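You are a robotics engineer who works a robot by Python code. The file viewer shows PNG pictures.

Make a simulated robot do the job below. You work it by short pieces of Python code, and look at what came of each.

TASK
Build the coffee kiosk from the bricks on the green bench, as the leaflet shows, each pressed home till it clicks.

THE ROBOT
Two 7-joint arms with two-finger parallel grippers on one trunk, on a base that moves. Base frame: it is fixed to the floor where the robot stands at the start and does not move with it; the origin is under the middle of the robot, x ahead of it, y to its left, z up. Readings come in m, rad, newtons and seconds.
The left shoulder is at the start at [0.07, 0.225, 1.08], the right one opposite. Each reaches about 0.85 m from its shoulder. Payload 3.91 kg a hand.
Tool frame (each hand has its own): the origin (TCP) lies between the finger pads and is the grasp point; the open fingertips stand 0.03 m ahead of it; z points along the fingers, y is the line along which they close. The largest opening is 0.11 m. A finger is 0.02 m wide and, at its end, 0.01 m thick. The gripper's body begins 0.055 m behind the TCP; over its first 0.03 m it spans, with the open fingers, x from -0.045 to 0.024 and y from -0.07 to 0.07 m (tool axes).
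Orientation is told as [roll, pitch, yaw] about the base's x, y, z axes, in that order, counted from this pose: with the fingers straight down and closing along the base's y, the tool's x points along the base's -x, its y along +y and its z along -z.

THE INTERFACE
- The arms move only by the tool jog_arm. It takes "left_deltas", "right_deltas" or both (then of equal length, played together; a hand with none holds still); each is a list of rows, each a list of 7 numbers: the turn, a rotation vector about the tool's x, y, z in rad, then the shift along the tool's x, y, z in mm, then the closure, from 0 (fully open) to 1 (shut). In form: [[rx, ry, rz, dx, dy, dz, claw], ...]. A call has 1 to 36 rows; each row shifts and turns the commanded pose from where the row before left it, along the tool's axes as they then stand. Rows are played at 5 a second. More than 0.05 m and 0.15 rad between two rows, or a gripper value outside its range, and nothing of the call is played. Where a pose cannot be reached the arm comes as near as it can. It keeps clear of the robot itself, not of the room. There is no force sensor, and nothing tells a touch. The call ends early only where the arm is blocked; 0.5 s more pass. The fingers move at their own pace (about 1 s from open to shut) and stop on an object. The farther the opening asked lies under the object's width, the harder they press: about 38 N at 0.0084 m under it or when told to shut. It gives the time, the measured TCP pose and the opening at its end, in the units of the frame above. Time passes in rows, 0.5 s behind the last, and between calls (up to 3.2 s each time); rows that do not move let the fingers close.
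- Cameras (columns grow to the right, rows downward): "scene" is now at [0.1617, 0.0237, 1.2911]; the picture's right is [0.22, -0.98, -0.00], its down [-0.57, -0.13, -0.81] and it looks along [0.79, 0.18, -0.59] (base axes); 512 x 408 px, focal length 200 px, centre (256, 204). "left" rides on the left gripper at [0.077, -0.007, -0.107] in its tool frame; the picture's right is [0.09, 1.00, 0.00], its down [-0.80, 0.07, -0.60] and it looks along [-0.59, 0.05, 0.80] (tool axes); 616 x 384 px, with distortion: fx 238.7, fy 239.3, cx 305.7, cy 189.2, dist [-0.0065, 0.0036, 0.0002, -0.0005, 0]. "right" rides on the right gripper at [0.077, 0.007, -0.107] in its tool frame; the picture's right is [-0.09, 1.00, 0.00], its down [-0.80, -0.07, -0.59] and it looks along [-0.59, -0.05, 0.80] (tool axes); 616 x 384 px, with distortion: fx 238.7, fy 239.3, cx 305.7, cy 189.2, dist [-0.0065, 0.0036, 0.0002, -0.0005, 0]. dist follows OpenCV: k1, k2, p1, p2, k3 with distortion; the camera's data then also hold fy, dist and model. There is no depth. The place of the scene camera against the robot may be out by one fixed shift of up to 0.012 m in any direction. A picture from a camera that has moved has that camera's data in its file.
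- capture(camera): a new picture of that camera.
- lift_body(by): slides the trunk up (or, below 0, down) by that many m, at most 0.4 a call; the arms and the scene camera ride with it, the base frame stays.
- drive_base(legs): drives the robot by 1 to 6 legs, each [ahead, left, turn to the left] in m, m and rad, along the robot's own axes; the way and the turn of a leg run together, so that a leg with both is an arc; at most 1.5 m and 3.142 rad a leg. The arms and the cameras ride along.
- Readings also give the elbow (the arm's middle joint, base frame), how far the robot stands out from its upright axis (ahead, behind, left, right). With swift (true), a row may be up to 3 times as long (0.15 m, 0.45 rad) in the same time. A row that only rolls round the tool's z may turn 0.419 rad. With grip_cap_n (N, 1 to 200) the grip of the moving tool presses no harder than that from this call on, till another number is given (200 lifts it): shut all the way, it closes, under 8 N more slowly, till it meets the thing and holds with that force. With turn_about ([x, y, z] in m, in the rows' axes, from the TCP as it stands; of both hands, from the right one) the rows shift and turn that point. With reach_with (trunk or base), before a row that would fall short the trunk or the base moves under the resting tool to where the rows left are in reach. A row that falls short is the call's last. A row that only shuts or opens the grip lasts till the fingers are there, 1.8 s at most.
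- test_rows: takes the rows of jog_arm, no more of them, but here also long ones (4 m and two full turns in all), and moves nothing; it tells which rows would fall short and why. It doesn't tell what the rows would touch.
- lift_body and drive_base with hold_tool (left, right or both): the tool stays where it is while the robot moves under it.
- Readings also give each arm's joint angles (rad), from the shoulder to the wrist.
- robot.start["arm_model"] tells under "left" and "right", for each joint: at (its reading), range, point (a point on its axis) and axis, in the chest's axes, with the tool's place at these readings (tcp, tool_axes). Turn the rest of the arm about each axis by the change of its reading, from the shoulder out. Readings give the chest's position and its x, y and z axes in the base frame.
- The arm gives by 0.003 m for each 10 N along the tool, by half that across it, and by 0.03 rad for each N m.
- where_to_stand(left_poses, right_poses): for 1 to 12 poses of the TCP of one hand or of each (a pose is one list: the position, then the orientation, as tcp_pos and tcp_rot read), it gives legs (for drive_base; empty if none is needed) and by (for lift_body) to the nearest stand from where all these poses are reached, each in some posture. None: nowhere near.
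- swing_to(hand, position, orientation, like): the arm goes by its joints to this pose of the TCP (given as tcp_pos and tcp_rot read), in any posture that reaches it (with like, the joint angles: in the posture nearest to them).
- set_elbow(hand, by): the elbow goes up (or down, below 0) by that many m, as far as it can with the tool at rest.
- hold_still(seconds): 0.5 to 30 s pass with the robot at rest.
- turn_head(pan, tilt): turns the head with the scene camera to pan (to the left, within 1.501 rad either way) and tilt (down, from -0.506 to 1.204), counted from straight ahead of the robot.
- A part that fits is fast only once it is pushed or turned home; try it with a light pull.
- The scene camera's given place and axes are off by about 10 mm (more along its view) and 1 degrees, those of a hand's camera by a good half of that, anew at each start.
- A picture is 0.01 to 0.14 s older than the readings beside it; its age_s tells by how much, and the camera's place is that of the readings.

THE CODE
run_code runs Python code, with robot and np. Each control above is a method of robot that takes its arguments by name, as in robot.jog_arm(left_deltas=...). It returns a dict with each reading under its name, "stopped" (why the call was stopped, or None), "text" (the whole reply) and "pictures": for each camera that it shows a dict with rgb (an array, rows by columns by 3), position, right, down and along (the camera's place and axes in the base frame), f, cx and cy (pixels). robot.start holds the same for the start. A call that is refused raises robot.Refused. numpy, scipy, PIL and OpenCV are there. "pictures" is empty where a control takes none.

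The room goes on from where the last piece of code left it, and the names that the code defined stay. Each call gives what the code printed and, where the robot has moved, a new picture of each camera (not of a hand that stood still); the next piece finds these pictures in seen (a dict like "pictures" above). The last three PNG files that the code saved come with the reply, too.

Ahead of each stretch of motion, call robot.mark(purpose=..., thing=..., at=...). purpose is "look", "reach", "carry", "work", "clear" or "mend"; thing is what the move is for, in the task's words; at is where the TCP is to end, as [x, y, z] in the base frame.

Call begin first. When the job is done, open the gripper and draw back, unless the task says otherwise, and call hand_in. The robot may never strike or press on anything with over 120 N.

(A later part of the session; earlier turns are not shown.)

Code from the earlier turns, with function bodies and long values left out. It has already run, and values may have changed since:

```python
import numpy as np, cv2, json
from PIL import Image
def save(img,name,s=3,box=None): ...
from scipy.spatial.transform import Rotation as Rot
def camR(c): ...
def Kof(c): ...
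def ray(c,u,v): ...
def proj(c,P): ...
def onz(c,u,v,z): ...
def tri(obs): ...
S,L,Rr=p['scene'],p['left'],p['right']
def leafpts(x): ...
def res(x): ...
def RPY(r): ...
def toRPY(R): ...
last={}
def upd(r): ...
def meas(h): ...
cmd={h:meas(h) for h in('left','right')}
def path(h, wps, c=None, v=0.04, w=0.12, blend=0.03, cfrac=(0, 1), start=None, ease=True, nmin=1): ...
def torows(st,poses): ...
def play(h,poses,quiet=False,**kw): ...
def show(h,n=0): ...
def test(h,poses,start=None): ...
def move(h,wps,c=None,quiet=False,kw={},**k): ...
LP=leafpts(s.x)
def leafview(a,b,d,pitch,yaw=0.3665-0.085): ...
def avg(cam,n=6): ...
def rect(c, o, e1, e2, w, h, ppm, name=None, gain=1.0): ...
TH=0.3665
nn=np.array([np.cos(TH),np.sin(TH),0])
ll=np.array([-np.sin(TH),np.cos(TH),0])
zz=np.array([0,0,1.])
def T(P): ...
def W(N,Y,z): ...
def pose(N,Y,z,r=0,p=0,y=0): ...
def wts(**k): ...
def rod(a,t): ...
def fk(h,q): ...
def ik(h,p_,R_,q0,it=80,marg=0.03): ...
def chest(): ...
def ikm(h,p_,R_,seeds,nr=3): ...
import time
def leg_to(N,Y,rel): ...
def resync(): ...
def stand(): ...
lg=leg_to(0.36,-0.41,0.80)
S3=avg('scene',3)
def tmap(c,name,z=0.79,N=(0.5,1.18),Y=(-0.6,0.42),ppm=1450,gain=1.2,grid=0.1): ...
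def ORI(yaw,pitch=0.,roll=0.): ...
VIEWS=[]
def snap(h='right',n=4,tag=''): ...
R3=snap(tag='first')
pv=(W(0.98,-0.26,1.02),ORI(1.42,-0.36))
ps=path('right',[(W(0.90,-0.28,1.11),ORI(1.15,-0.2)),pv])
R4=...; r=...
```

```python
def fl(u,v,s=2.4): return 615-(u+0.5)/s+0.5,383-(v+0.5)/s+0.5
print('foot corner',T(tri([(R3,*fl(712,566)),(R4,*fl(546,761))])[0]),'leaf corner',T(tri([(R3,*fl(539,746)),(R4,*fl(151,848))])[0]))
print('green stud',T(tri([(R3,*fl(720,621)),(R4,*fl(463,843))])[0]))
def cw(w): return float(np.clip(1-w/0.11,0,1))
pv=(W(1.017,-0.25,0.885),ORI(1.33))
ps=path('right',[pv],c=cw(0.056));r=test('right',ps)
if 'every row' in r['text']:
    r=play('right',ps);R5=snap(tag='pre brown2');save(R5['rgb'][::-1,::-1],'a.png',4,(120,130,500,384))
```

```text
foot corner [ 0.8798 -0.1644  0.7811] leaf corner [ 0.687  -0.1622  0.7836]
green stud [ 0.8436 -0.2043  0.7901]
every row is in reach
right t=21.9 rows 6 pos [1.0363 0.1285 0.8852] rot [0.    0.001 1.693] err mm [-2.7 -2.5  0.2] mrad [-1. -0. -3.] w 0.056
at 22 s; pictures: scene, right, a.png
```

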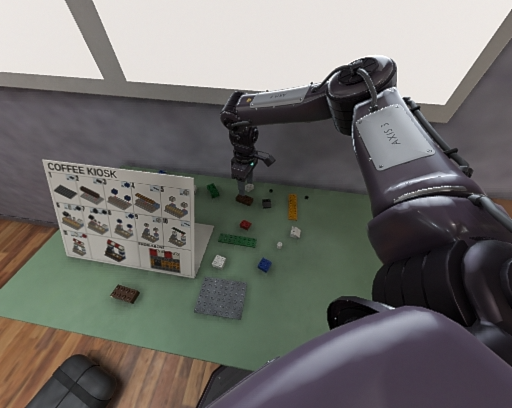

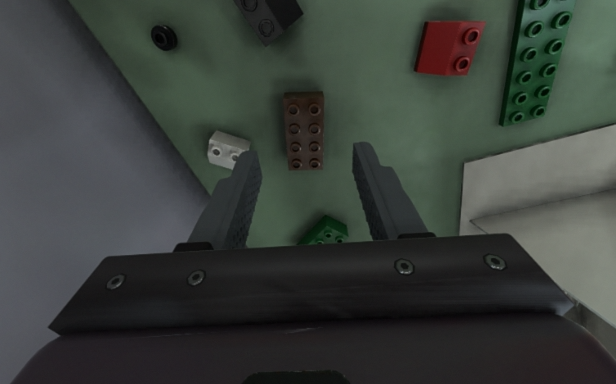

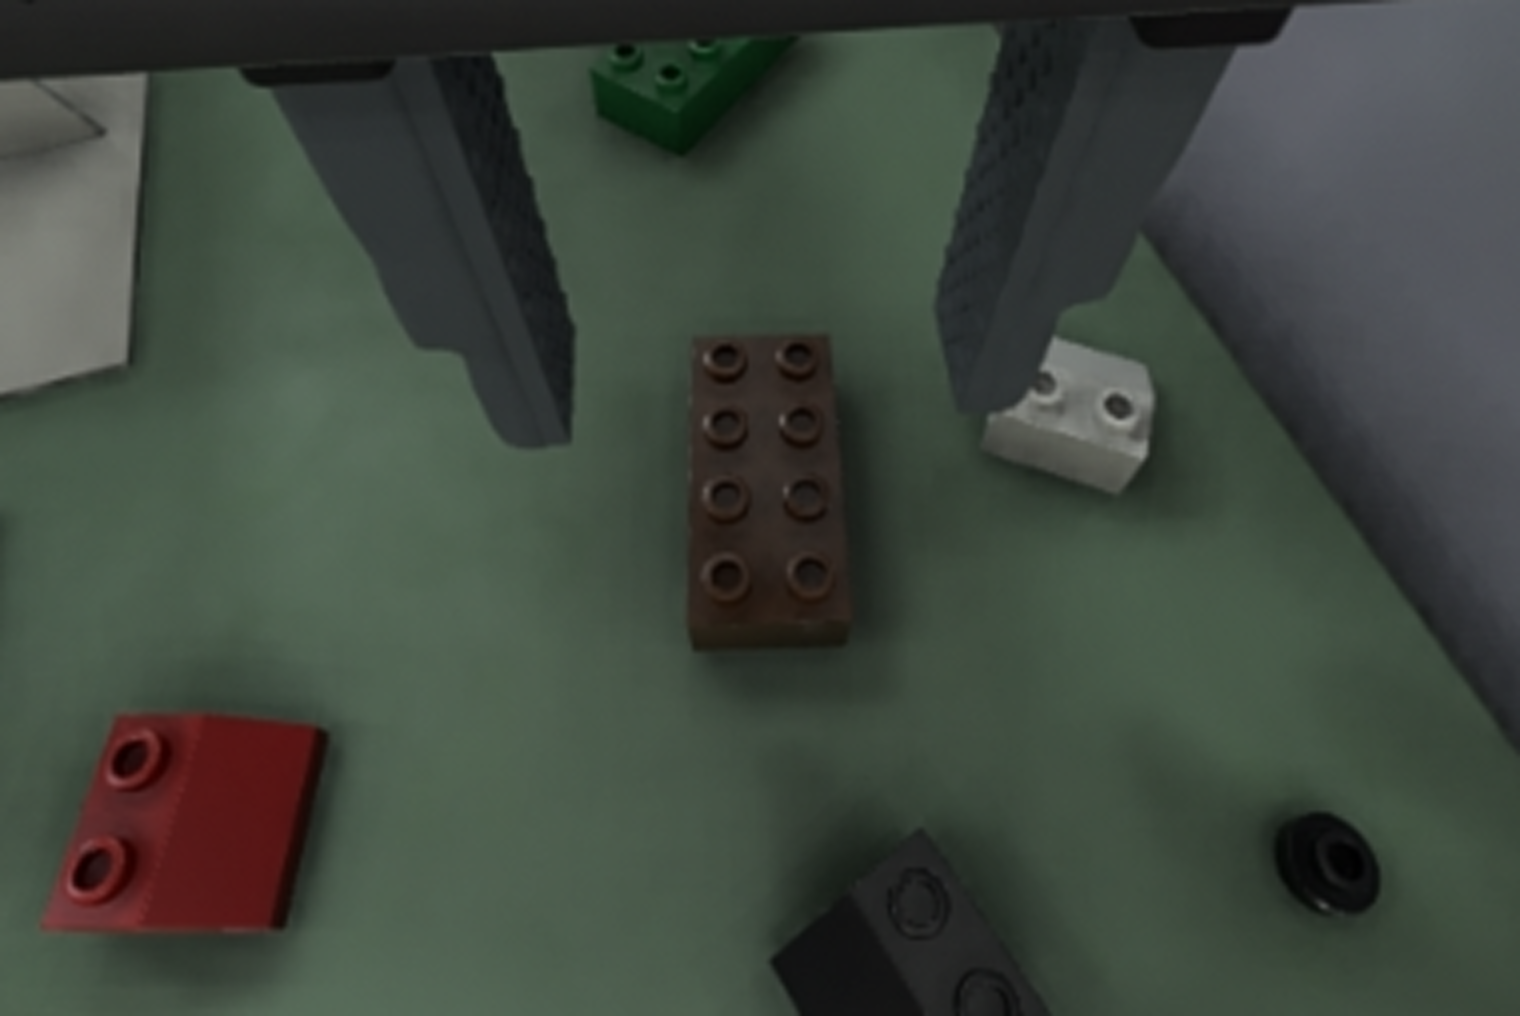

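```python
from scipy.optimize import minimize
from scipy.ndimage import map_coordinates,gaussian_filter
RT=np.stack([nn,ll,zz])   # base->table
for c in VIEWS: print(c['tag'],(c['tR'].T@(c['raw'][0]-c['tp'])*1000).round(2),(c['tR'].T@c['raw'][1]).round(4).ravel())
PIT=0.016;HB=0.0192;HP=0.0064;HS=0.0034;RS=0.0048;RI=0.003;GAP=0.0001
def ring(cx,cy,z,r,n=20):
    a=np.arange(n)*2*np.pi/n+0.1
    return np.c_[cx+r*np.cos(a),cy+r*np.sin(a),np.full(n,z)],np.c_[-np.sin(a),np.cos(a),np.zeros(n)]
def seg(a,b,step=0.0015):
    a=np.array(a,float);b=np.array(b,float);Ln_=np.linalg.norm(b-a);n=max(2,int(Ln_/step));t=(np.arange(n)+0.5)/n
    return a+(b-a)*t[:,None],np.tile((b-a)/Ln_,(n,1))
def cyl(cx,cy,z0,z1,r,n=10):
    a=np.arange(n)*2*np.pi/n;A=np.r_[np.c_[np.cos(a),np.sin(a),np.zeros(n)],[[0,0,1],[0,0,-1]]]
    return A,np.r_[A[:n,0]*cx+A[:n,1]*cy+r*0.96,z1,-z0]
def box(x0,x1,y0,y1,z0,z1): return np.r_[np.eye(3),-np.eye(3)],np.array([x1,y1,z1,-x0,-y0,-z0])
def mk(kind,nx=2,ny=2):
    E=[];So=[];K=[];cy_=[]
    def add(e,k): E.append(e);K.append(np.full(len(e[0]),k))
    a=nx*PIT/2-GAP;b=ny*PIT/2-GAP
    st=[((i-(nx-1)/2)*PIT,(j-(ny-1)/2)*PIT) for i in range(nx) for j in range(ny)]
    if kind in('brick','plate'):
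        h=HB if kind=='brick' else HP;So.append(box(-a,a,-b,b,0,h));C=[(-a,-b),(a,-b),(a,b),(-a,b)]
        for i in range(4):
            p_,q_=C[i],C[(i+1)%4];add(seg((*p_,h),(*q_,h)),0);add(seg((*p_,0),(*q_,0)),1);add(seg((*p_,0),(*p_,h)),2)
    elif kind=='slope':  # studs at +x, slope falls to -x
        h=HB;lip=0.0034;st=[s_ for s_ in st if s_[0]>0];A,B=box(-a,a,-b,b,0,h);nrm=np.array([-(h-lip),0,a]);nrm/=np.linalg.norm(nrm)
        So.append((np.r_[A,[nrm]],np.r_[B,nrm@[0,0,h]]));C=[(-a,0),(a,0),(a,h),(0,h),(-a,lip)]
        for i in range(5):
            p_,q_=C[i],C[(i+1)%5];add(seg((p_[0],-b,p_[1]),(p_[0],b,p_[1])),1 if i<2 else 0)
            for y in(-b,b): add(seg((p_[0],y,p_[1]),(q_[0],y,q_[1])),1 if i==0 else 0)
    elif kind in('cup','lid'):
        h=HB if kind=='cup' else HP;r=PIT/2-GAP;st=[(0,0)];So.append(cyl(0,0,0,h,r,16));add(ring(0,0,h,r,40),0);add(ring(0,0,0,r,40),1);cy_=[(r,0,h)]
    for x,y in st:
        add(ring(x,y,h+HS,RS),3);add(ring(x,y,h+HS,RI,14),4);So.append(cyl(x,y,h,h+HS,RS))
    return dict(P=np.concatenate([e[0] for e in E]),Tn=np.concatenate([e[1] for e in E]),K=np.concatenate(K),So=So,h=h,kind=kind,nx=nx,ny=ny,cyl=cy_,st=st)
def mkall(): return dict(b24=mk('brick',4,2),b22=mk('brick'),p28=mk('plate',8,2),base=mk('plate',6,8),slope=mk('slope'),cup=mk('cup',1,1),lid=mk('lid',1,1))
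MOD=mkall()
def Rz(a): return np.array([[np.cos(a),-np.sin(a),0],[np.sin(a),np.cos(a),0],[0,0,1.]])
def xf(x):  # x=[N,Y,z,yaw,(rx,ry)]
    R=Rz(x[3]) if len(x)<5 else Rot.from_rotvec([x[4],x[5],0]).as_matrix()@Rz(x[3])
    return np.array(x[:3],float),R
HE={'right':np.zeros(6),'left':np.zeros(6)}
def campose(c,he=None):
    he=HE[c['h']] if he is None else he;p_,R_=c['raw']
    return RT@(p_+R_@he[:3]),RT@R_@Rot.from_rotvec(he[3:6]).as_matrix()
def prj(c,cp_,P):
    q=(P-cp_[0])@cp_[1];x=q[:,0]/q[:,2];y=q[:,1]/q[:,2];d=c['dist'];r2=x*x+y*y;k=1+d[0]*r2+d[1]*r2*r2
    return np.c_[c['f']*(x*k+2*d[2]*x*y+d[3]*(r2+2*x*x))+c['cx'],c['fy']*(y*k+d[2]*(r2+2*y*y)+2*d[3]*x*y)+c['cy']]
def hidden(P,eye,solids,eps=0.0004):
    D=eye-P;D=D/np.linalg.norm(D,axis=1)[:,None];hid=np.zeros(len(P),bool)
    for A,b in solids:
        num=(b-0.00012)-P@A.T;den=D@A.T
        with np.errstate(divide='ignore',invalid='ignore'): t=num/den
        t0=np.where(den<-1e-9,t,-np.inf).max(1);t1=np.where(den>1e-9,t,np.inf).min(1)
        par=((abs(den)<=1e-9)&(num<0)).any(1)
        hid|=(np.maximum(t0,0)+eps*0.2<t1)&~par
    return hid
def wsol(So,pr): return [(A@pr[1].T,b+A@pr[1].T@pr[0]) for A,b in So]
def tcpT(c): return RT@c['tp'],RT@c['tR']
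def fingersol(c,m=0.0012):
    w=c['w']/2;So=[box(-0.05,0.025,-0.075,0.075,-0.1,-0.054)]
    for s_ in(-1,1):
        So.append(box(-0.010-m,0.010+m,*sorted([s_*(w-m*0.5),s_*(w+0.011+m)]),-0.06,0.030+m))
        So.append(box(-0.011-m,0.011+m,*sorted([s_*(w-m*0.5),s_*(w+0.018+m)]),-0.06,0.012))
    return wsol(So,tcpT(c))
def samples(c,m,pr,occ=(),kinds=None):
    cp_=campose(c);P=m['P'];Tn=m['Tn'];K=m['K'];eye=pr[1].T@(cp_[0]-pr[0])
    for r,z0,z1 in m['cyl']:
        d=np.hypot(*eye[:2]);a0=np.arctan2(eye[1],eye[0])
        if d>r*1.05:
          for s_ in(-1,1):
            a=a0+s_*np.arccos(r/d);e=seg((r*np.cos(a),r*np.sin(a),z0),(r*np.cos(a),r*np.sin(a),z1),0.0008);P=np.r_[P,e[0]];Tn=np.r_[Tn,e[1]];K=np.r_[K,np.full(len(e[0]),2)]
    v=~hidden(P,eye,m['So']);Pw=P@pr[1].T+pr[0]
    v&=~hidden(Pw,cp_[0],list(occ)+fingersol(c))
    uv=prj(c,cp_,Pw);v&=(uv[:,0]>3)&(uv[:,0]<612)&(uv[:,1]>3)&(uv[:,1]<380)&((Pw-cp_[0])@cp_[1][:,2]>0.02)
    if kinds is not None: v&=np.isin(K,kinds)
    return P[v],Tn[v],K[v]
def grads(c,sg):
    c.setdefault('G',{})
    if sg not in c['G']:
        im=np.sqrt(c['rgb'].astype(np.float32)+4)*16
        gx=gaussian_filter(im,(sg,sg,0),order=(0,1,0));gy=gaussian_filter(im,(sg,sg,0),order=(1,0,0))
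        c['G'][sg]=np.stack([(gx*gx).sum(2),(gx*gy).sum(2),(gy*gy).sum(2)],-1).astype(np.float32)*sg
    return c['G'][sg]
def bil(G,uv):
    u=np.clip(uv[:,0],0,614.99);v=np.clip(uv[:,1],0,382.99);i=v.astype(int);j=u.astype(int);a=(v-i)[:,None];b=(u-j)[:,None]
    return G[i,j]*(1-a)*(1-b)+G[i+1,j]*a*(1-b)+G[i,j+1]*(1-a)*b+G[i+1,j+1]*a*b
def escore(c,cp_,S_,pr,sg):
    Pw=S_[0]@pr[1].T+pr[0];uv=prj(c,cp_,Pw);t=prj(c,cp_,Pw+S_[1]@pr[1].T*1e-4)-uv;l_=np.linalg.norm(t,axis=1)+1e-9;t/=l_[:,None]
    g=bil(grads(c,sg),uv);gn=g[:,0]*t[:,1]**2-2*g[:,1]*t[:,0]*t[:,1]+g[:,2]*t[:,0]**2
    return np.log1p(np.sqrt(np.maximum(gn,0)+1)/8)*np.minimum(1,l_/np.median(l_))
def overlay(c,items,name,box_=None,s=6,gain=1.3,pad=25,flip=True,side=False):
    cp_=campose(c);U=[]
    for it in items:
        m,pr=it[0],it[1];S_=samples(c,m,pr,it[2] if len(it)>2 else ());U.append(prj(c,cp_,S_[0]@pr[1].T+pr[0]))
    if box_ is None:
        A=np.concatenate(U);box_=[max(0,int(A[:,0].min())-pad),max(0,int(A[:,1].min())-pad),min(616,int(A[:,0].max())+pad),min(384,int(A[:,1].max())+pad)]
        s=min(9,(750 if side else 1400)/(box_[2]-box_[0]),900/(box_[3]-box_[1]))
    im=cv2.resize(c['rgb'][box_[1]:box_[3],box_[0]:box_[2]],None,fx=s,fy=s,interpolation=cv2.INTER_CUBIC)
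    im=(255*np.clip(im/255.*gain,0,1)**0.8).astype(np.uint8);raw=im.copy()
    cols=[(255,255,0),(0,255,255),(255,0,255),(255,128,0),(0,255,0)]
    for k,uv in enumerate(U):
        for u,v in uv: cv2.circle(im,(int(((u-box_[0]+0.5)*s-0.5)*8),int(((v-box_[1]+0.5)*s-0.5)*8)),9,cols[k%5],-1,cv2.LINE_AA,3)
    if flip: im=im[::-1,::-1];raw=raw[::-1,::-1]
    if side: im=np.concatenate([raw,im],1)
    if name: Image.fromarray(np.ascontiguousarray(im)).save(name)
    return im
def fit(cs,m,x0,free=(0,1,3),rng_=0.004,rngyaw=0.1,occ=(),kinds=None,sgs=(1.2,0.7),prfun=xf,grid=True):
    cs=cs if isinstance(cs,list) else [cs];x=np.array(x0,float);free=list(free);sc=np.array([1e-3,1e-3,1e-3,0.02,0.02,0.02])[free]
    cps=[campose(c) for c in cs]
    def mkf(sg):
        Ss=[samples(c,m,prfun(x),occ,kinds) for c in cs];n=max(1,sum(len(S_[0]) for S_ in Ss))
        return lambda y: sum(escore(c,cp_,S_,prfun(y),sg).sum() for c,cp_,S_ in zip(cs,cps,Ss) if len(S_[0]))/n
    if grid and rng_>0:
        f=mkf(sgs[0]);best=(-1,x);g=np.arange(-rng_,rng_+1e-9,0.001)
        for a in (np.arange(-rngyaw,rngyaw+1e-9,0.05) if 3 in free else [0]):
            for dx in (g if 0 in free else [0]):
                for dy in (g if 1 in free else [0]):
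                    y=x.copy();y[0]+=dx;y[1]+=dy;y[3]+=a;s_=f(y)
                    if s_>best[0]:best=(s_,y)
        x=best[1]
    for sg in sgs:
        f=mkf(sg)
        def ff(d): y=x.copy();y[free]+=d*sc;return -f(y)
        r=minimize(ff,np.zeros(len(free)),method='Nelder-Mead',options=dict(initial_simplex=np.r_[np.zeros((1,len(free))),np.eye(len(free))*0.5],xatol=0.01,fatol=1e-5));x[free]+=r.x*sc
    return x,-r.fun
ZT=0.781
t0=time.time()
x,sc_=fit(R5,MOD['b24'],[1.016,-0.25,ZT,1.33],rng_=0.006);print(x,sc_,time.time()-t0)
x2,sc_=fit(R5,MOD['b24'],x,free=(0,1,2,3),rng_=0);print(x2,sc_)
overlay(R5,[(MOD['b24'],xf(x2))],'a.png',side=True);
```

```text
first [  78.35    6.44 -107.52] [-0.0887 -0.8025 -0.59    0.9961 -0.0704 -0.0539  0.0017 -0.5925  0.8057]
behind [  78.26    6.84 -108.08] [-0.0879 -0.7996 -0.5942  0.9962 -0.0692 -0.0541  0.002  -0.5966  0.8026]
pre brown2 [  79.46    6.92 -107.62] [-0.0869 -0.8013 -0.592   0.9962 -0.0696 -0.0521  0.0006 -0.5942  0.8043]
[ 1.0166 -0.2467  0.781   1.2574] 0.872828674899475 1.0522289276123047
[ 1.0166 -0.2469  0.7816  1.2573] 0.8736808229019299
at 22 s; pictures: a.png
```

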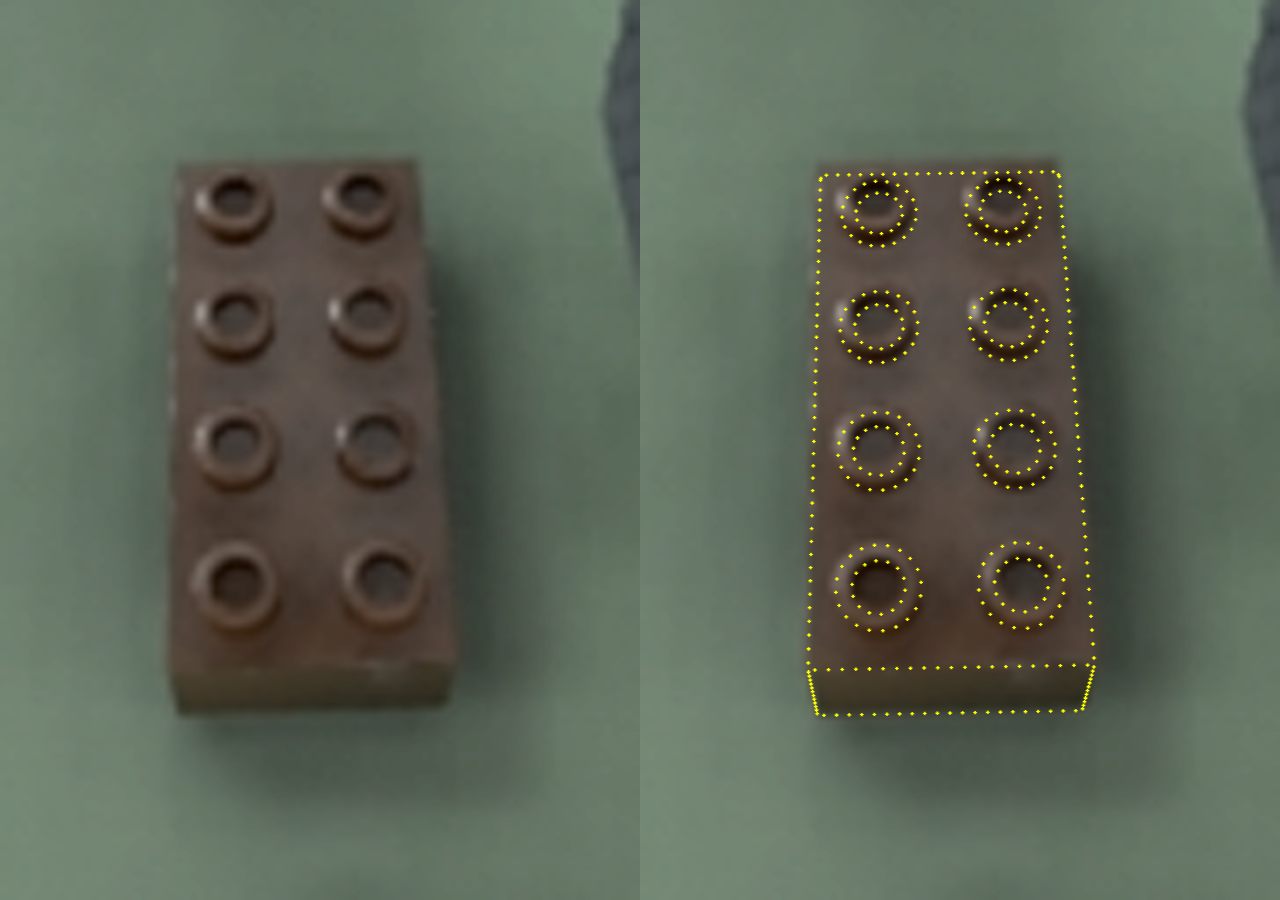

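```python
def fitz(c,m,x0,zs=(-0.008,-0.004,0,0.004,0.008),**k):
    out=[];cp_=campose(c);x0=np.array(x0,float);ctr=x0[:3]+[0,0,m['h']];d=(ctr-cp_[0]);d/=d[2]
    for dz in zs:
        x=x0.copy();x[:3]+=d*dz
        x,s_=fit(c,m,x,rng_=0.002,rngyaw=0.0,**k);x,s_=fit(c,m,x,free=(0,1,2,3),rng_=0,sgs=(0.7,),**k);out.append((s_,x))
    out.sort(key=lambda a:-a[0]);return out
o=fitz(R5,MOD['b24'],x2);print(*o,sep='\n')
overlay(R5,[(MOD['b24'],xf(o[0][1]))],'a.png',side=True);
x,s_=fit(R5,MOD['p28'],[0.835,-0.262,ZT,1.57],rng_=0.006);o=fitz(R5,MOD['p28'],x);print(*o,sep='\n')
overlay(R5,[(MOD['p28'],xf(o[0][1]))],'b.png',side=True);
x,s_=fit(R5,MOD['slope'],[0.898,-0.275,ZT,np.pi-0.27],rng_=0.006);o=fitz(R5,MOD['slope'],x);print(*o,sep='\n')
overlay(R5,[(MOD['slope'],xf(o[0][1]))],'c.png',side=True);
```

```text
(np.float64(0.8737084351959835), array([ 1.0165, -0.2469,  0.7816,  1.2593]))
(np.float64(0.873707921405154), array([ 1.0165, -0.2469,  0.7816,  1.2593]))
(np.float64(0.8736805144306018), array([ 1.0166, -0.2469,  0.7816,  1.2574]))
(np.float64(0.8736804078096394), array([ 1.0166, -0.2469,  0.7816,  1.2574]))
(np.float64(0.8423788175877318), array([ 1.016 , -0.2478,  0.787 ,  1.2656]))
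(np.float64(1.2588655678837815), array([ 0.8341, -0.2593,  0.7876,  1.5533]))
(np.float64(1.256919767347289), array([ 0.8342, -0.2593,  0.7877,  1.5533]))
(np.float64(1.2564734939990165), array([ 0.8337, -0.2591,  0.787 ,  1.5515]))
(np.float64(1.2491754492979006), array([ 0.8338, -0.2591,  0.7871,  1.5519]))
(np.float64(1.2165066114732315), array([ 0.8332, -0.2596,  0.7861,  1.5538]))
(np.float64(1.0081031521135648), array([ 0.8985, -0.2747,  0.7851,  2.827 ]))
(np.float64(1.0080937382810164), array([ 0.8985, -0.2747,  0.7851,  2.8271]))
(np.float64(0.9999545374898935), array([ 0.9005, -0.2759,  0.7887,  2.8232]))
(np.float64(0.9841330746541392), array([ 0.8987, -0.2747,  0.7827,  2.8424]))
(np.float64(0.9840806372932115), array([ 0.8988, -0.2747,  0.7828,  2.8415]))
at 22 s; pictures: a.png, b.png, c.png
```

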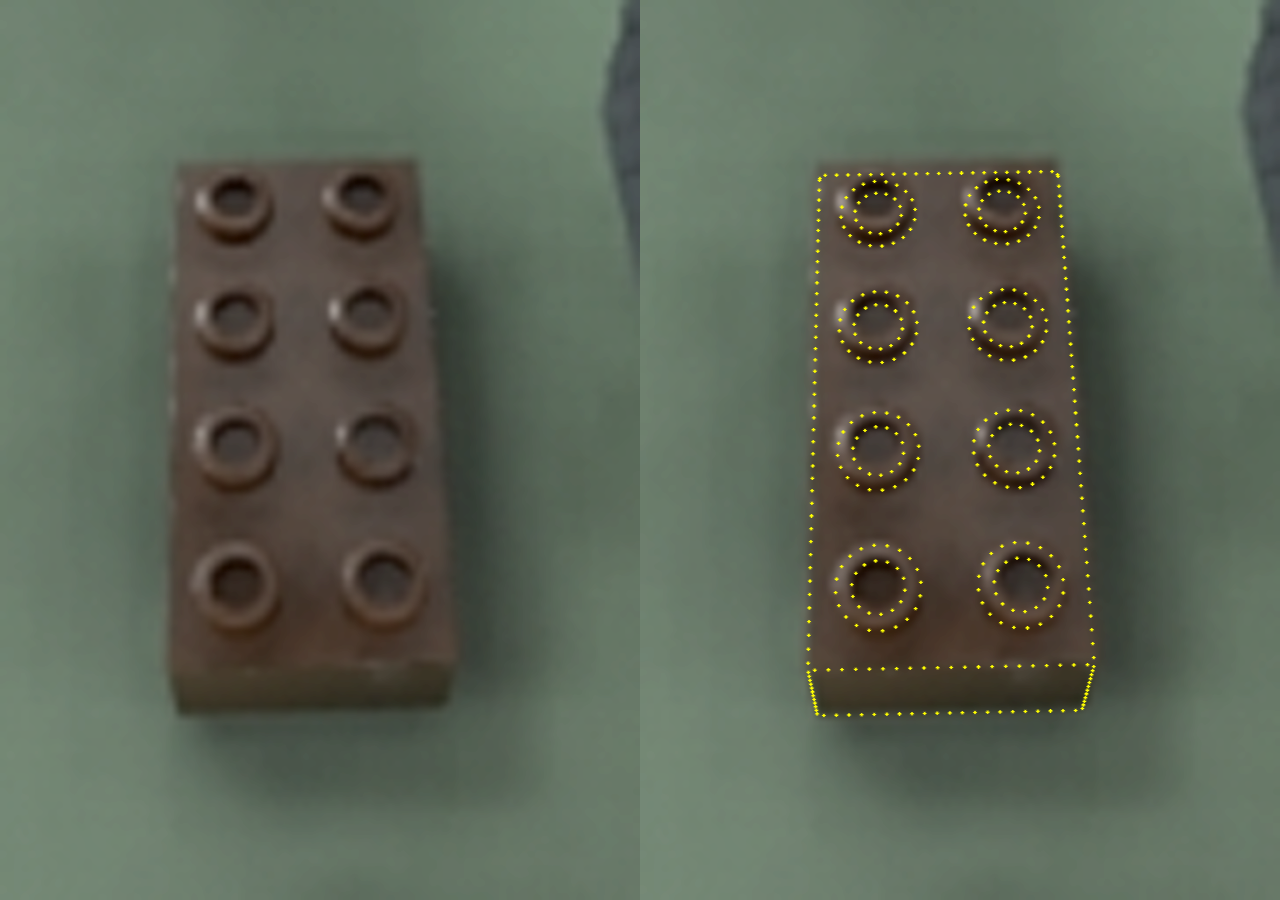

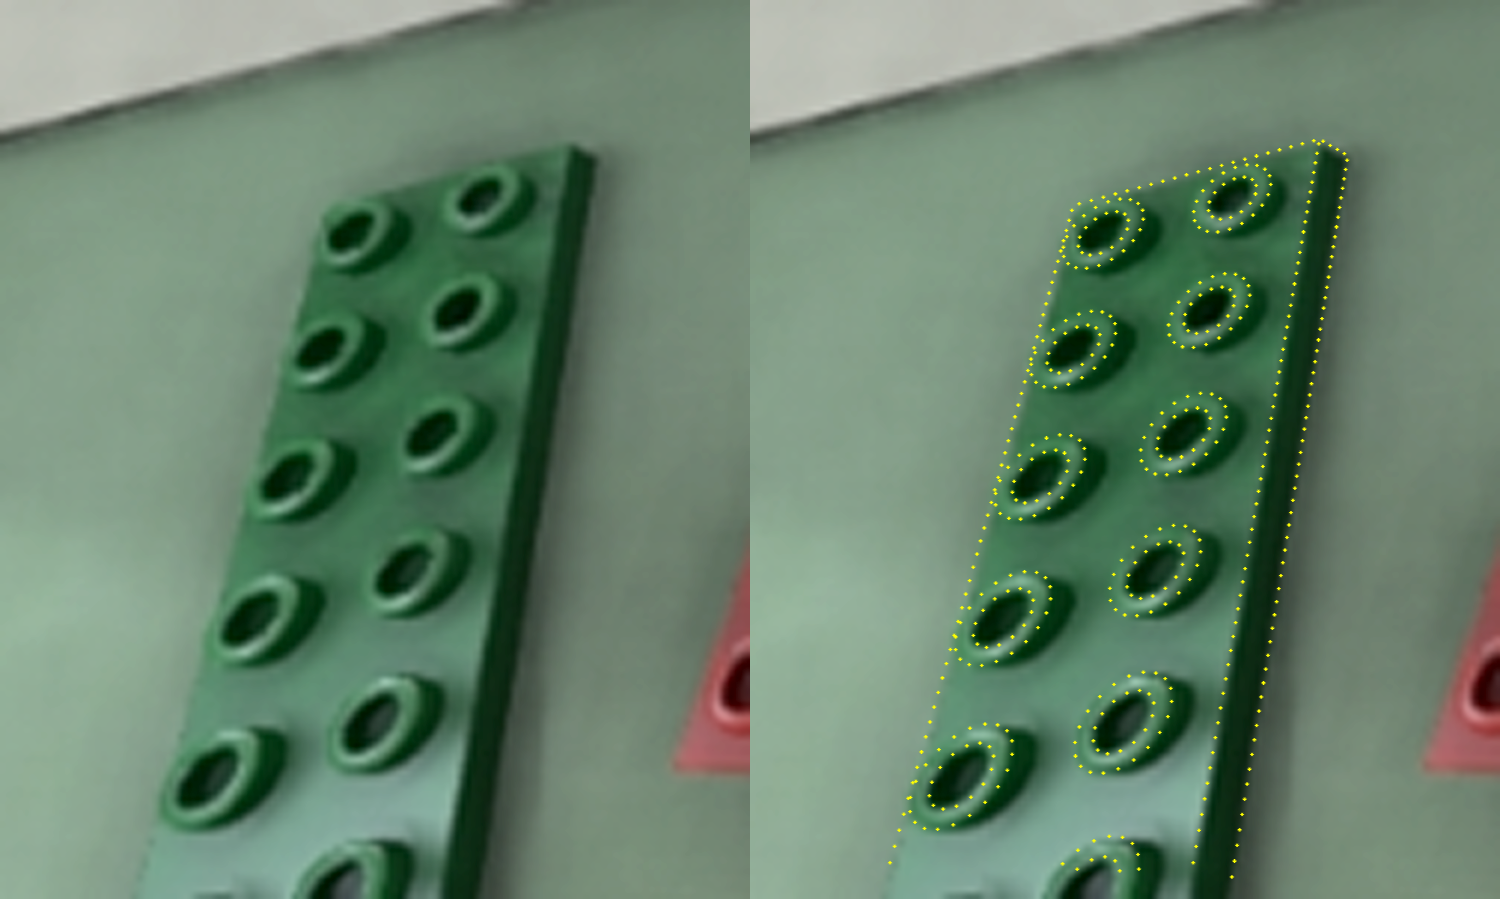

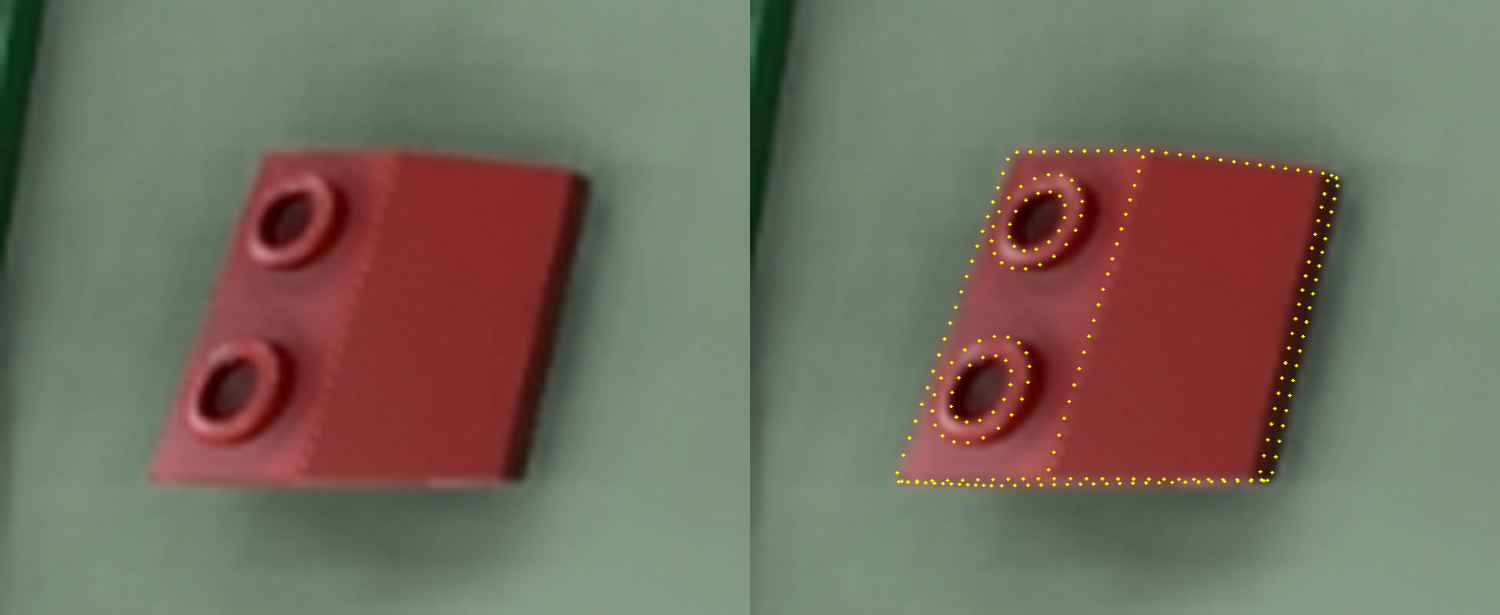

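```python
SS=3
_r=np.random.default_rng(1)
def raygrid(c):
    key=c['h']
    if key not in RG:
        v,u=np.mgrid[0:384*SS,0:616*SS].astype(float)
        u=(u+_r.uniform(0,1,u.shape))/SS-0.5;v=(v+_r.uniform(0,1,u.shape))/SS-0.5
        p_=cv2.undistortPoints(np.c_[u.ravel(),v.ravel()][:,None],Kof(c),np.array(c['dist'],float))[:,0]
        RG[key]=np.c_[p_,np.ones(len(p_))].reshape(384*SS,616*SS,3).astype(np.float32)
    return RG[key]
RG={}
NB=7;NC=11
GEO=dict(HS=0.0034,RS=0.0047,RI=0.0029,HD=0.0034,lip=0.0036)
def bbox(c,cp_,m,pr,pad=1):
    a=m['nx']*PIT/2;b=m['ny']*PIT/2;C=np.array([[x,y,z] for x in(-a,0,a) for y in(-b,0,b) for z in(0,m['h']+0.005)])@pr[1].T+pr[0]
    if ((C-cp_[0])@cp_[1][:,2]).min()<0.02: return None
    uv=prj(c,cp_,C);return [int(uv[:,0].min())-pad,int(uv[:,1].min())-pad,int(uv[:,0].max())+pad+2,int(uv[:,1].max())+pad+2]
def cast(m,o,D):
    hs,rs,ri,hd=GEO['HS'],GEO['RS'],GEO['RI'],GEO['HD'];h=m['h'];n=len(D);t=np.full(n,np.inf,np.float32);cl=np.full(n,-1);ax=np.zeros((n,3),np.float32)
    dz=np.minimum(D[:,2],-1e-6);dxy=D[:,:2];A2=(dxy**2).sum(1)+1e-12
    def cylhit(cc,r,far=False):
        oc=o[:2]-cc;B=(oc*dxy).sum(1);di=B*B-A2*((oc**2).sum(-1)-r*r);tt=(-B+(1 if far else -1)*np.sqrt(np.maximum(di,0)))/A2
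        return tt,di>0,(oc+dxy*tt[:,None])/r,o[2]+D[:,2]*tt
    if m['kind'] in('cup','lid'):
        r=PIT/2-GAP;tt,ok,nr,z=cylhit(np.zeros((1,2)),r);k=ok&(z>0)&(z<h);t[k]=tt[k];cl[k]=10;ax[k,:2]=nr[k];ax[k,2]=z[k]/h
        tt=(h-o[2])/dz;k=(((o[:2]+dxy*tt[:,None])**2).sum(1)<r*r);t[k]=tt[k];cl[k]=0
    else:
        A,b=m['So'][0];den=D@A.T.astype(np.float32);den[abs(den)<1e-9]=1e-9;T_=(b-A@o).astype(np.float32)/den
        e=np.where(den<0,T_,-np.inf);fi=e.argmax(1);t0=e.max(1);k=t0<np.where(den>0,T_,np.inf).min(1)
        t[k]=t0[k];cl[k]=np.array([1,2,0,3,4,0,5])[fi[k]];ax[k,2]=(o[2]+D[k,2]*t0[k])/h
    pm=o[:2]+dxy*((h+hs/2-o[2])/dz)[:,None];st=np.array(m['st']);lo=st.min(0);hi=st.max(0)
    cc=np.clip(np.round((pm-lo)/PIT)*PIT+lo,lo,hi)
    k=cl==0;ax[k,2]=np.exp(-np.maximum(0,np.linalg.norm(o[:2]+dxy[k]*t[k,None]-cc[k],axis=1)-rs)/0.002)
    tt,ok,nr,z=cylhit(cc,rs);k=ok&(z>h)&(z<h+hs);t[k]=tt[k];cl[k]=6;ax[k,:2]=nr[k];ax[k,2]=(z[k]-h)/hs
    tt=(h+hs-o[2])/dz;d=o[:2]+dxy*tt[:,None]-cc;r=np.linalg.norm(d,axis=1)+1e-9
    k=r<rs;t[k]=tt[k];cl[k]=7;ax[k,:2]=d[k]/r[k,None];ax[k,2]=(r[k]-(rs+ri)/2)/((rs-ri)/2)
    k=r<ri;t2,ok,nr,z=cylhit(cc,ri,True);cl[k]=9;k&=z>h+hs-hd;cl[k]=8;ax[k,:2]=nr[k];ax[k,2]=(z[k]-h)/hs
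    return t,cl,ax
def render(c,cp_,objs,roi,yaw0):
    G=raygrid(c);x0,y0,x1,y1=roi;H=(y1-y0)*SS;Wd=(x1-x0)*SS
    Z=np.full((H,Wd),np.inf,np.float32);CL=np.full((H,Wd),-1);AX=np.zeros((H,Wd,3),np.float32);GI=np.full((H,Wd),-1)
    for m,pr,g in objs:
        b=bbox(c,cp_,m,pr)
        if b is None: continue
        b=[max(b[0],x0),max(b[1],y0),min(b[2],x1),min(b[3],y1)]
        if b[2]<=b[0] or b[3]<=b[1]: continue
        D=G[b[1]*SS:b[3]*SS,b[0]*SS:b[2]*SS];sh=D.shape[:2];D=D.reshape(-1,3)@(pr[1].T@cp_[1]).T.astype(np.float32)
        t,cl,ax=cast(m,pr[1].T@(cp_[0]-pr[0]),D)
        k4=int(np.round((np.arctan2(pr[1][1,0],pr[1][0,0])-yaw0.get(g,0))/(np.pi/2)))%4
        if k4:
            s_=(cl>=1)&(cl<=4);cl[s_]=(cl[s_]-1+k4)%4+1;ax[:,:2]=ax[:,:2]@Rz(k4*np.pi/2)[:2,:2].T
        sl=(slice((b[1]-y0)*SS,(b[3]-y0)*SS),slice((b[0]-x0)*SS,(b[2]-x0)*SS));t=t.reshape(sh);k=t<Z[sl]
        Z[sl][k]=t[k];CL[sl][k]=cl.reshape(sh)[k];AX[sl][k]=ax.reshape(*sh,3)[k];GI[sl][k]=g
    k=CL>=0;ii,jj=np.nonzero(k);cl=CL[k];a=AX[k];u=jj/Wd*2-1;v=ii/H*2-1;cs,sn,z=a.T;one=np.ones_like(u)
    B=np.where((cl<6)[:,None],np.c_[one,u,v,z,u*v,u*u,v*v],np.where((cl==7)[:,None],np.c_[one,cs,sn,z*z,z*cs,z*sn,u],np.c_[one,cs,sn,cs*cs-sn*sn,cs*sn,z,u]));B[cl==9,1:]=0
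    return dict(pix=(ii//SS)*(x1-x0)+jj//SS,f=(GI[k]*NC+cl)*NB,B=B,Z=Z,GI=GI,shape=(y1-y0,x1-x0))
def fmask(c,cp_,roi,Z):
    x0,y0,x1,y1=roi;D=raygrid(c)[y0*SS+1:y1*SS:SS,x0*SS+1:x1*SS:SS].reshape(-1,3)@cp_[1].T;z=np.minimum(Z[1::SS,1::SS].ravel(),9);M=np.zeros(len(D),bool)
    for A,b in fingersol(c,0.0003)+c.get('occ',[]):
        den=D@A.T;den[abs(den)<1e-9]=1e-9;T_=(b-A@cp_[0])/den;t0=np.where(den<0,T_,-np.inf).max(1);M|=(t0<np.where(den>0,T_,np.inf).min(1))&(t0<z)&(t0>0)
    return M.reshape(y1-y0,x1-x0)
def gb(a,sg):
    if a.ndim==3 and a.shape[2]>400: return np.concatenate([gb(a[...,i:i+400],sg).reshape(*a.shape[:2],-1) for i in range(0,a.shape[2],400)],2)
    return cv2.GaussianBlur(np.ascontiguousarray(a,dtype=np.float32),(0,0),sg).reshape(a.shape)
PSF=0.5
class Cmp:
    # compares a rendering of objs with picture c, in a band of spatial frequencies
    def __init__(s,c,cp_,objs,sg=0.5,hp=2.5,roi=None,use=None):
        s.c=c;s.sg=sg;s.hp=hp
        bs=[bbox(c,cp_,m,pr,5) for m,pr,g in objs if use is None or g in use];bs=np.array([b for b in bs if b])
        s.roi=roi or [max(0,bs[:,0].min()),max(0,bs[:,1].min()),min(616,bs[:,2].max()),min(262,bs[:,3].max())]
        s.ok=s.roi[2]-s.roi[0]>6 and s.roi[3]-s.roi[1]>6
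        if not s.ok: return
        s.yaw0={}
        for m,pr,g in objs: s.yaw0.setdefault(g,np.arctan2(pr[1][1,0],pr[1][0,0]))
        s.nf=(max(g for _,_,g in objs)+1)*NC*NB
        r=render(c,cp_,objs,s.roi,s.yaw0);x0,y0,x1,y1=s.roi;s.img=c['rgb'][y0:y1,x0:x1].astype(np.float32)
        gi=r['GI'][1::SS,1::SS];ob=(gi>=0) if use is None else np.isin(gi,use)
        k3=cv2.getStructuringElement(cv2.MORPH_ELLIPSE,(7,7));fm=cv2.dilate(fmask(c,cp_,s.roi,r['Z']).astype(np.uint8),np.ones((5,5),np.uint8))>0
        s.M=(cv2.dilate(ob.astype(np.uint8),k3)>0)&~fm;s.M[:1]=False;s.Mf=s.M.astype(np.float32)[...,None]
        s.ok=s.M.sum()>60
        if not s.ok: return
        s.n1=gb(s.Mf,sg)+1e-6;s.n2=gb(s.Mf,hp)+1e-6;s.y=s.flt(s.img);s.w=np.ones(len(s.y));s.r0=r
    def flt(s,a): a=a*s.Mf;return (gb(a,s.sg)/s.n1-gb(a,s.hp)/s.n2)[s.M]
    def solve(s,r):
        H,Wd=r['shape'];used,inv=np.unique(r['f'],return_inverse=True);nf=len(used)*NB
        F=np.bincount((r['pix'][:,None]*nf+inv[:,None]*NB+np.arange(NB)).ravel(),r['B'].ravel(),H*Wd*nf).reshape(H,Wd,nf).astype(np.float32)/SS**2
        X=s.flt(gb(F,PSF));lam=np.tile([1e-4]+[0.03]*(NB-1),len(used))
        for _ in range(2):
            Xw=X*s.w[:,None].astype(np.float32);co=np.linalg.solve((Xw.T@X).astype(float)+np.diag(lam),Xw.T@s.y);e=s.y-X@co;e2=(e**2).sum(1)
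            s.s2=max(np.median(e2),6)*6;s.w=1/(1+e2/s.s2)
        s.co=np.zeros((s.nf,3));s.co[(used[:,None]+np.arange(NB)).ravel()]=co;s.e=e
        s.cost=np.log1p(e2/60).sum()/max(1e-9,np.log1p((s.y**2).sum(1)/60).sum());return s.cost
    def paint(s,r):
        H,Wd=r['shape'];col=np.einsum('nk,nkc->nc',r['B'],s.co[r['f'][:,None]+np.arange(NB)])
        return gb(np.stack([np.bincount(r['pix'],col[:,k],H*Wd) for k in range(3)],-1).reshape(H,Wd,3)/SS**2,PSF)
    def rend(s,cp_,objs): return render(s.c,cp_,objs,s.roi,s.yaw0)
def rfit(cs,objf,x0,step,sgs=(1.0,0.5),its=4,use=None,camf=None,prior=None,verbose=False):
    # objf(x,c)->objs ; step: finite-difference step per parameter (0 = fixed)
    cs=cs if isinstance(cs,list) else [cs];x=np.array(x0,float);step=np.array(step,float);fr=np.nonzero(step)[0];camf=camf or (lambda x,c:campose(c))
    for sg in sgs:
        Cs=[Cmp(c,camf(x,c),objf(x,c),sg,2.5 if sg<0.9 else 4*sg,use=use) for c in cs];Cs=[C for C in Cs if C.ok]
        if not Cs: return x,9,None
        for it in range(its):
            A=np.zeros((len(fr),len(fr)));b=np.zeros(len(fr))
            for C in Cs:
                C.solve(C.rend(camf(x,C.c),objf(x,C.c)));J=[]
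                for j in fr:
                    d=np.zeros(len(x));d[j]=step[j]
                    J.append((C.flt(C.paint(C.rend(camf(x+d,C.c),objf(x+d,C.c)))-C.paint(C.rend(camf(x-d,C.c),objf(x-d,C.c))))/2).ravel())
                J=np.array(J).T;w=np.repeat(C.w,3)/C.s2;A+=J.T@(J*w[:,None]);b+=J.T@(C.e.ravel()*w)
            if prior is not None:
                pw=(step[fr]/np.array(prior[1],float)[fr])**2;A+=np.diag(pw);b+=pw*(np.array(prior[0])[fr]-x[fr])/step[fr]
            d=np.linalg.solve(A+1e-3*np.eye(len(fr)),b)*1.4;d*=min(1,6/max(1e-9,abs(d).max()));x[fr]+=d*step[fr]
            if verbose: print(sg,x,[round(C.cost,3) for C in Cs])
            if abs(d).max()<0.08: break
    cost=np.mean([C.solve(C.rend(camf(x,C.c),objf(x,C.c))) for C in Cs]);rfit.A=A;rfit.Cs=Cs
    return x,round(float(cost),3),np.sqrt(np.diag(np.linalg.inv(A+1e-6*np.eye(len(fr)))))*step[fr]
ST4=[2.5e-4,2.5e-4,6e-4,0.012];ST3=[2.5e-4,2.5e-4,0,0.012]
def one(m): return lambda x,c:[(MOD[m],xf(x),0)]
t0=time.time()
o=rfit(R5,one('b24'),[1.0165,-0.2469,0.783,1.259],ST4,verbose=True);print(o,time.time()-t0)
overlay(R5,[(MOD['b24'],xf(o[0]))],'a.png',side=True);
print(rfit(R5,one('p28'),[0.8341,-0.2593,0.7876,1.5533],ST4))
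print(rfit(R5,one('slope'),[0.8985,-0.2747,0.7851,2.827],ST4))
```

```text
1.0 [ 1.0165 -0.2471  0.7837  1.2648] [np.float64(0.423)]
1.0 [ 1.0164 -0.2473  0.7843  1.2694] [np.float64(0.398)]
1.0 [ 1.0163 -0.2474  0.7847  1.2718] [np.float64(0.383)]
1.0 [ 1.0163 -0.2475  0.7851  1.2719] [np.float64(0.38)]
0.5 [ 1.0163 -0.2477  0.7856  1.2703] [np.float64(0.436)]
0.5 [ 1.0162 -0.2479  0.7861  1.2695] [np.float64(0.422)]
0.5 [ 1.0162 -0.248   0.7865  1.2687] [np.float64(0.404)]
0.5 [ 1.0161 -0.2481  0.787   1.2688] [np.float64(0.393)]
(array([ 1.0161, -0.2481,  0.787 ,  1.2688]), 0.383, array([0.    , 0.    , 0.0001, 0.0008])) 3.4181532859802246
(array([ 0.8344, -0.2596,  0.7879,  1.5537]), 0.288, array([0.    , 0.    , 0.    , 0.0003]))
(array([ 0.8988, -0.2749,  0.7857,  2.8258]), 0.302, array([0.    , 0.    , 0.0001, 0.001 ]))
at 22 s; pictures: a.png
```

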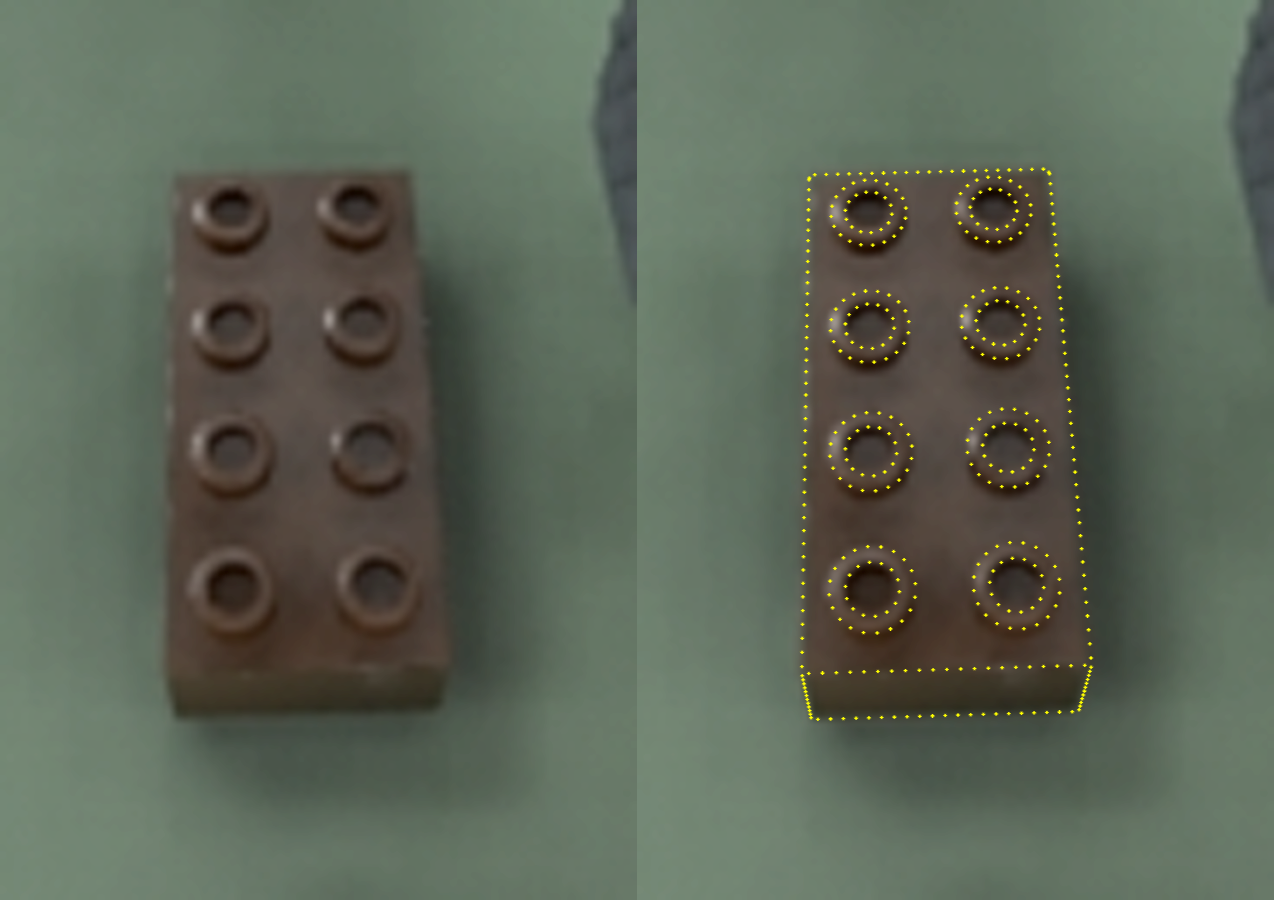

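```python
def _solve(s,r):
    H,Wd=r['shape'];used,inv=np.unique(r['f'],return_inverse=True);nf=len(used)*NB
    F=np.bincount((r['pix'][:,None]*nf+inv[:,None]*NB+np.arange(NB)).ravel(),r['B'].ravel(),H*Wd*nf).reshape(H,Wd,nf).astype(np.float32)/SS**2
    X=s.flt(gb(F,PSF));lam=np.tile([1e-4]+[0.03]*(NB-1),len(used))
    for _ in range(2):
        Xw=X*s.w[:,None].astype(np.float32);G=(Xw.T@X).astype(float)+np.diag(lam);co=np.linalg.solve(G,Xw.T@s.y);e=s.y-X@co;e2=(e**2).sum(1)
        s.s2=max(np.median(e2),6)*6;s.w=1/(1+e2/s.s2)
    s.co=np.zeros((s.nf,3));s.co[(used[:,None]+np.arange(NB)).ravel()]=co;s.e=e;s.X,s.Xw,s.G=X,Xw,G
    s.cost=np.log1p(e2/60).sum()/max(1e-9,np.log1p((s.y**2).sum(1)/60).sum());return s.cost
Cmp.solve=_solve
def rfit(cs,objf,x0,step,sgs=(1.0,0.5),its=5,use=None,camf=None,prior=None,verbose=False):
    cs=cs if isinstance(cs,list) else [cs];x=np.array(x0,float);step=np.array(step,float);fr=np.nonzero(step)[0];camf=camf or (lambda x,c:campose(c))
    for sg in sgs:
        Cs=[Cmp(c,camf(x,c),objf(x,c),sg,2.5 if sg<0.9 else 4*sg,use=use) for c in cs];Cs=[C for C in Cs if C.ok]
        if not Cs: return x,9,None
        for it in range(its):
            A=np.zeros((len(fr),len(fr)));b=np.zeros(len(fr))
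            for C in Cs:
                C.solve(C.rend(camf(x,C.c),objf(x,C.c)));J=[]
                for j in fr:
                    d=np.zeros(len(x));d[j]=step[j]
                    j_=C.flt(C.paint(C.rend(camf(x+d,C.c),objf(x+d,C.c)))-C.paint(C.rend(camf(x-d,C.c),objf(x-d,C.c))))/2
                    J.append((j_-C.X@np.linalg.solve(C.G,C.Xw.T@j_)).ravel())
                J=np.array(J).T;w=np.repeat(C.w,3)/C.s2;A+=J.T@(J*w[:,None]);b+=J.T@(C.e.ravel()*w)
            if prior is not None:
                pw=(step[fr]/np.array(prior[1],float)[fr])**2;A+=np.diag(pw);b+=pw*(np.array(prior[0])[fr]-x[fr])/step[fr]
            d=np.linalg.solve(A+1e-3*np.eye(len(fr)),b)*1.4;d*=min(1,4/max(1e-9,abs(d).max()));x[fr]+=d*step[fr]
            if verbose: print(sg,x,[round(float(C.cost),3) for C in Cs])
            if abs(d).max()<0.08: break
    cost=np.mean([C.solve(C.rend(camf(x,C.c),objf(x,C.c))) for C in Cs]);rfit.A=A;rfit.Cs=Cs
    return x,round(float(cost),3),(np.sqrt(np.diag(np.linalg.inv(A+1e-6*np.eye(len(fr)))))*step[fr]*1000).round(2)
ST4=[3e-4,3e-4,1e-3,0.015];ST3=[3e-4,3e-4,0,0.015]
def geo_obj(key):
    kind,nx,ny=MOD[key]['kind'],MOD[key]['nx'],MOD[key]['ny']
    def f(x,c):
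        global GAP
        GAP=x[4];GEO.update(HS=x[5],RS=x[6],RI=x[7],HD=x[8]);return [(mk(kind,nx,ny),xf(x[:4]),0)]
    return f
np.set_printoptions(precision=5,suppress=True,linewidth=170)
for c,key,x0 in[(R5,'b24',[1.0161,-0.2481,0.787,1.2688]),(R5,'p28',[0.8344,-0.2596,0.7879,1.5537]),(R5,'slope',[0.8988,-0.2749,0.7857,2.8258]),(R4,'b24',[1.0161,-0.2481,0.787,1.2688])]:
    x1=rfit(c,one(key),x0,ST4)[0]
    print(key,x1,rfit(c,geo_obj(key),np.r_[x1,1e-4,0.0034,0.0047,0.0029,0.0034],ST4+[2e-4,4e-4,2e-4,2e-4,6e-4],sgs=(0.5,),its=10))
    GAP=1e-4;GEO.update(HS=0.0034,RS=0.0047,RI=0.0029,HD=0.0034)
```

```text
b24 [ 1.01604 -0.24848  0.78813  1.26838] (array([ 1.01582, -0.2489 ,  0.78909,  1.26562,  0.00044,  0.00356,  0.00466,  0.00291,  0.00627]), 0.345, array([0.03, 0.05, 0.13, 0.84, 0.03, 0.09, 0.04, 0.03, 0.44]))
p28 [ 0.83398 -0.25937  0.78725  1.55363] (array([ 0.83358, -0.2592 ,  0.78642,  1.55256,  0.00016,  0.0042 ,  0.00471,  0.00275,  0.00591]), 0.252, array([0.02, 0.02, 0.04, 0.33, 0.02, 0.03, 0.02, 0.01, 0.23]))
slope [ 0.89897 -0.27494  0.78575  2.82569] (array([ 0.89943, -0.27522,  0.78645,  2.82393,  0.00015,  0.00418,  0.00467,  0.00288,  0.00443]), 0.282, array([0.04, 0.03, 0.11, 1.1 , 0.02, 0.08, 0.04, 0.03, 0.29]))
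b24 [ 1.01758 -0.25086  0.78486  1.2688 ] (array([ 1.0174 , -0.25129,  0.78558,  1.26793,  0.00021,  0.00383,  0.00441,  0.00292,  0.00696]), 0.307, array([0.04, 0.06, 0.18, 1.28, 0.07, 0.11, 0.05, 0.05, 0.64]))
at 22 s; pictures: none, as the robot has not moved
```

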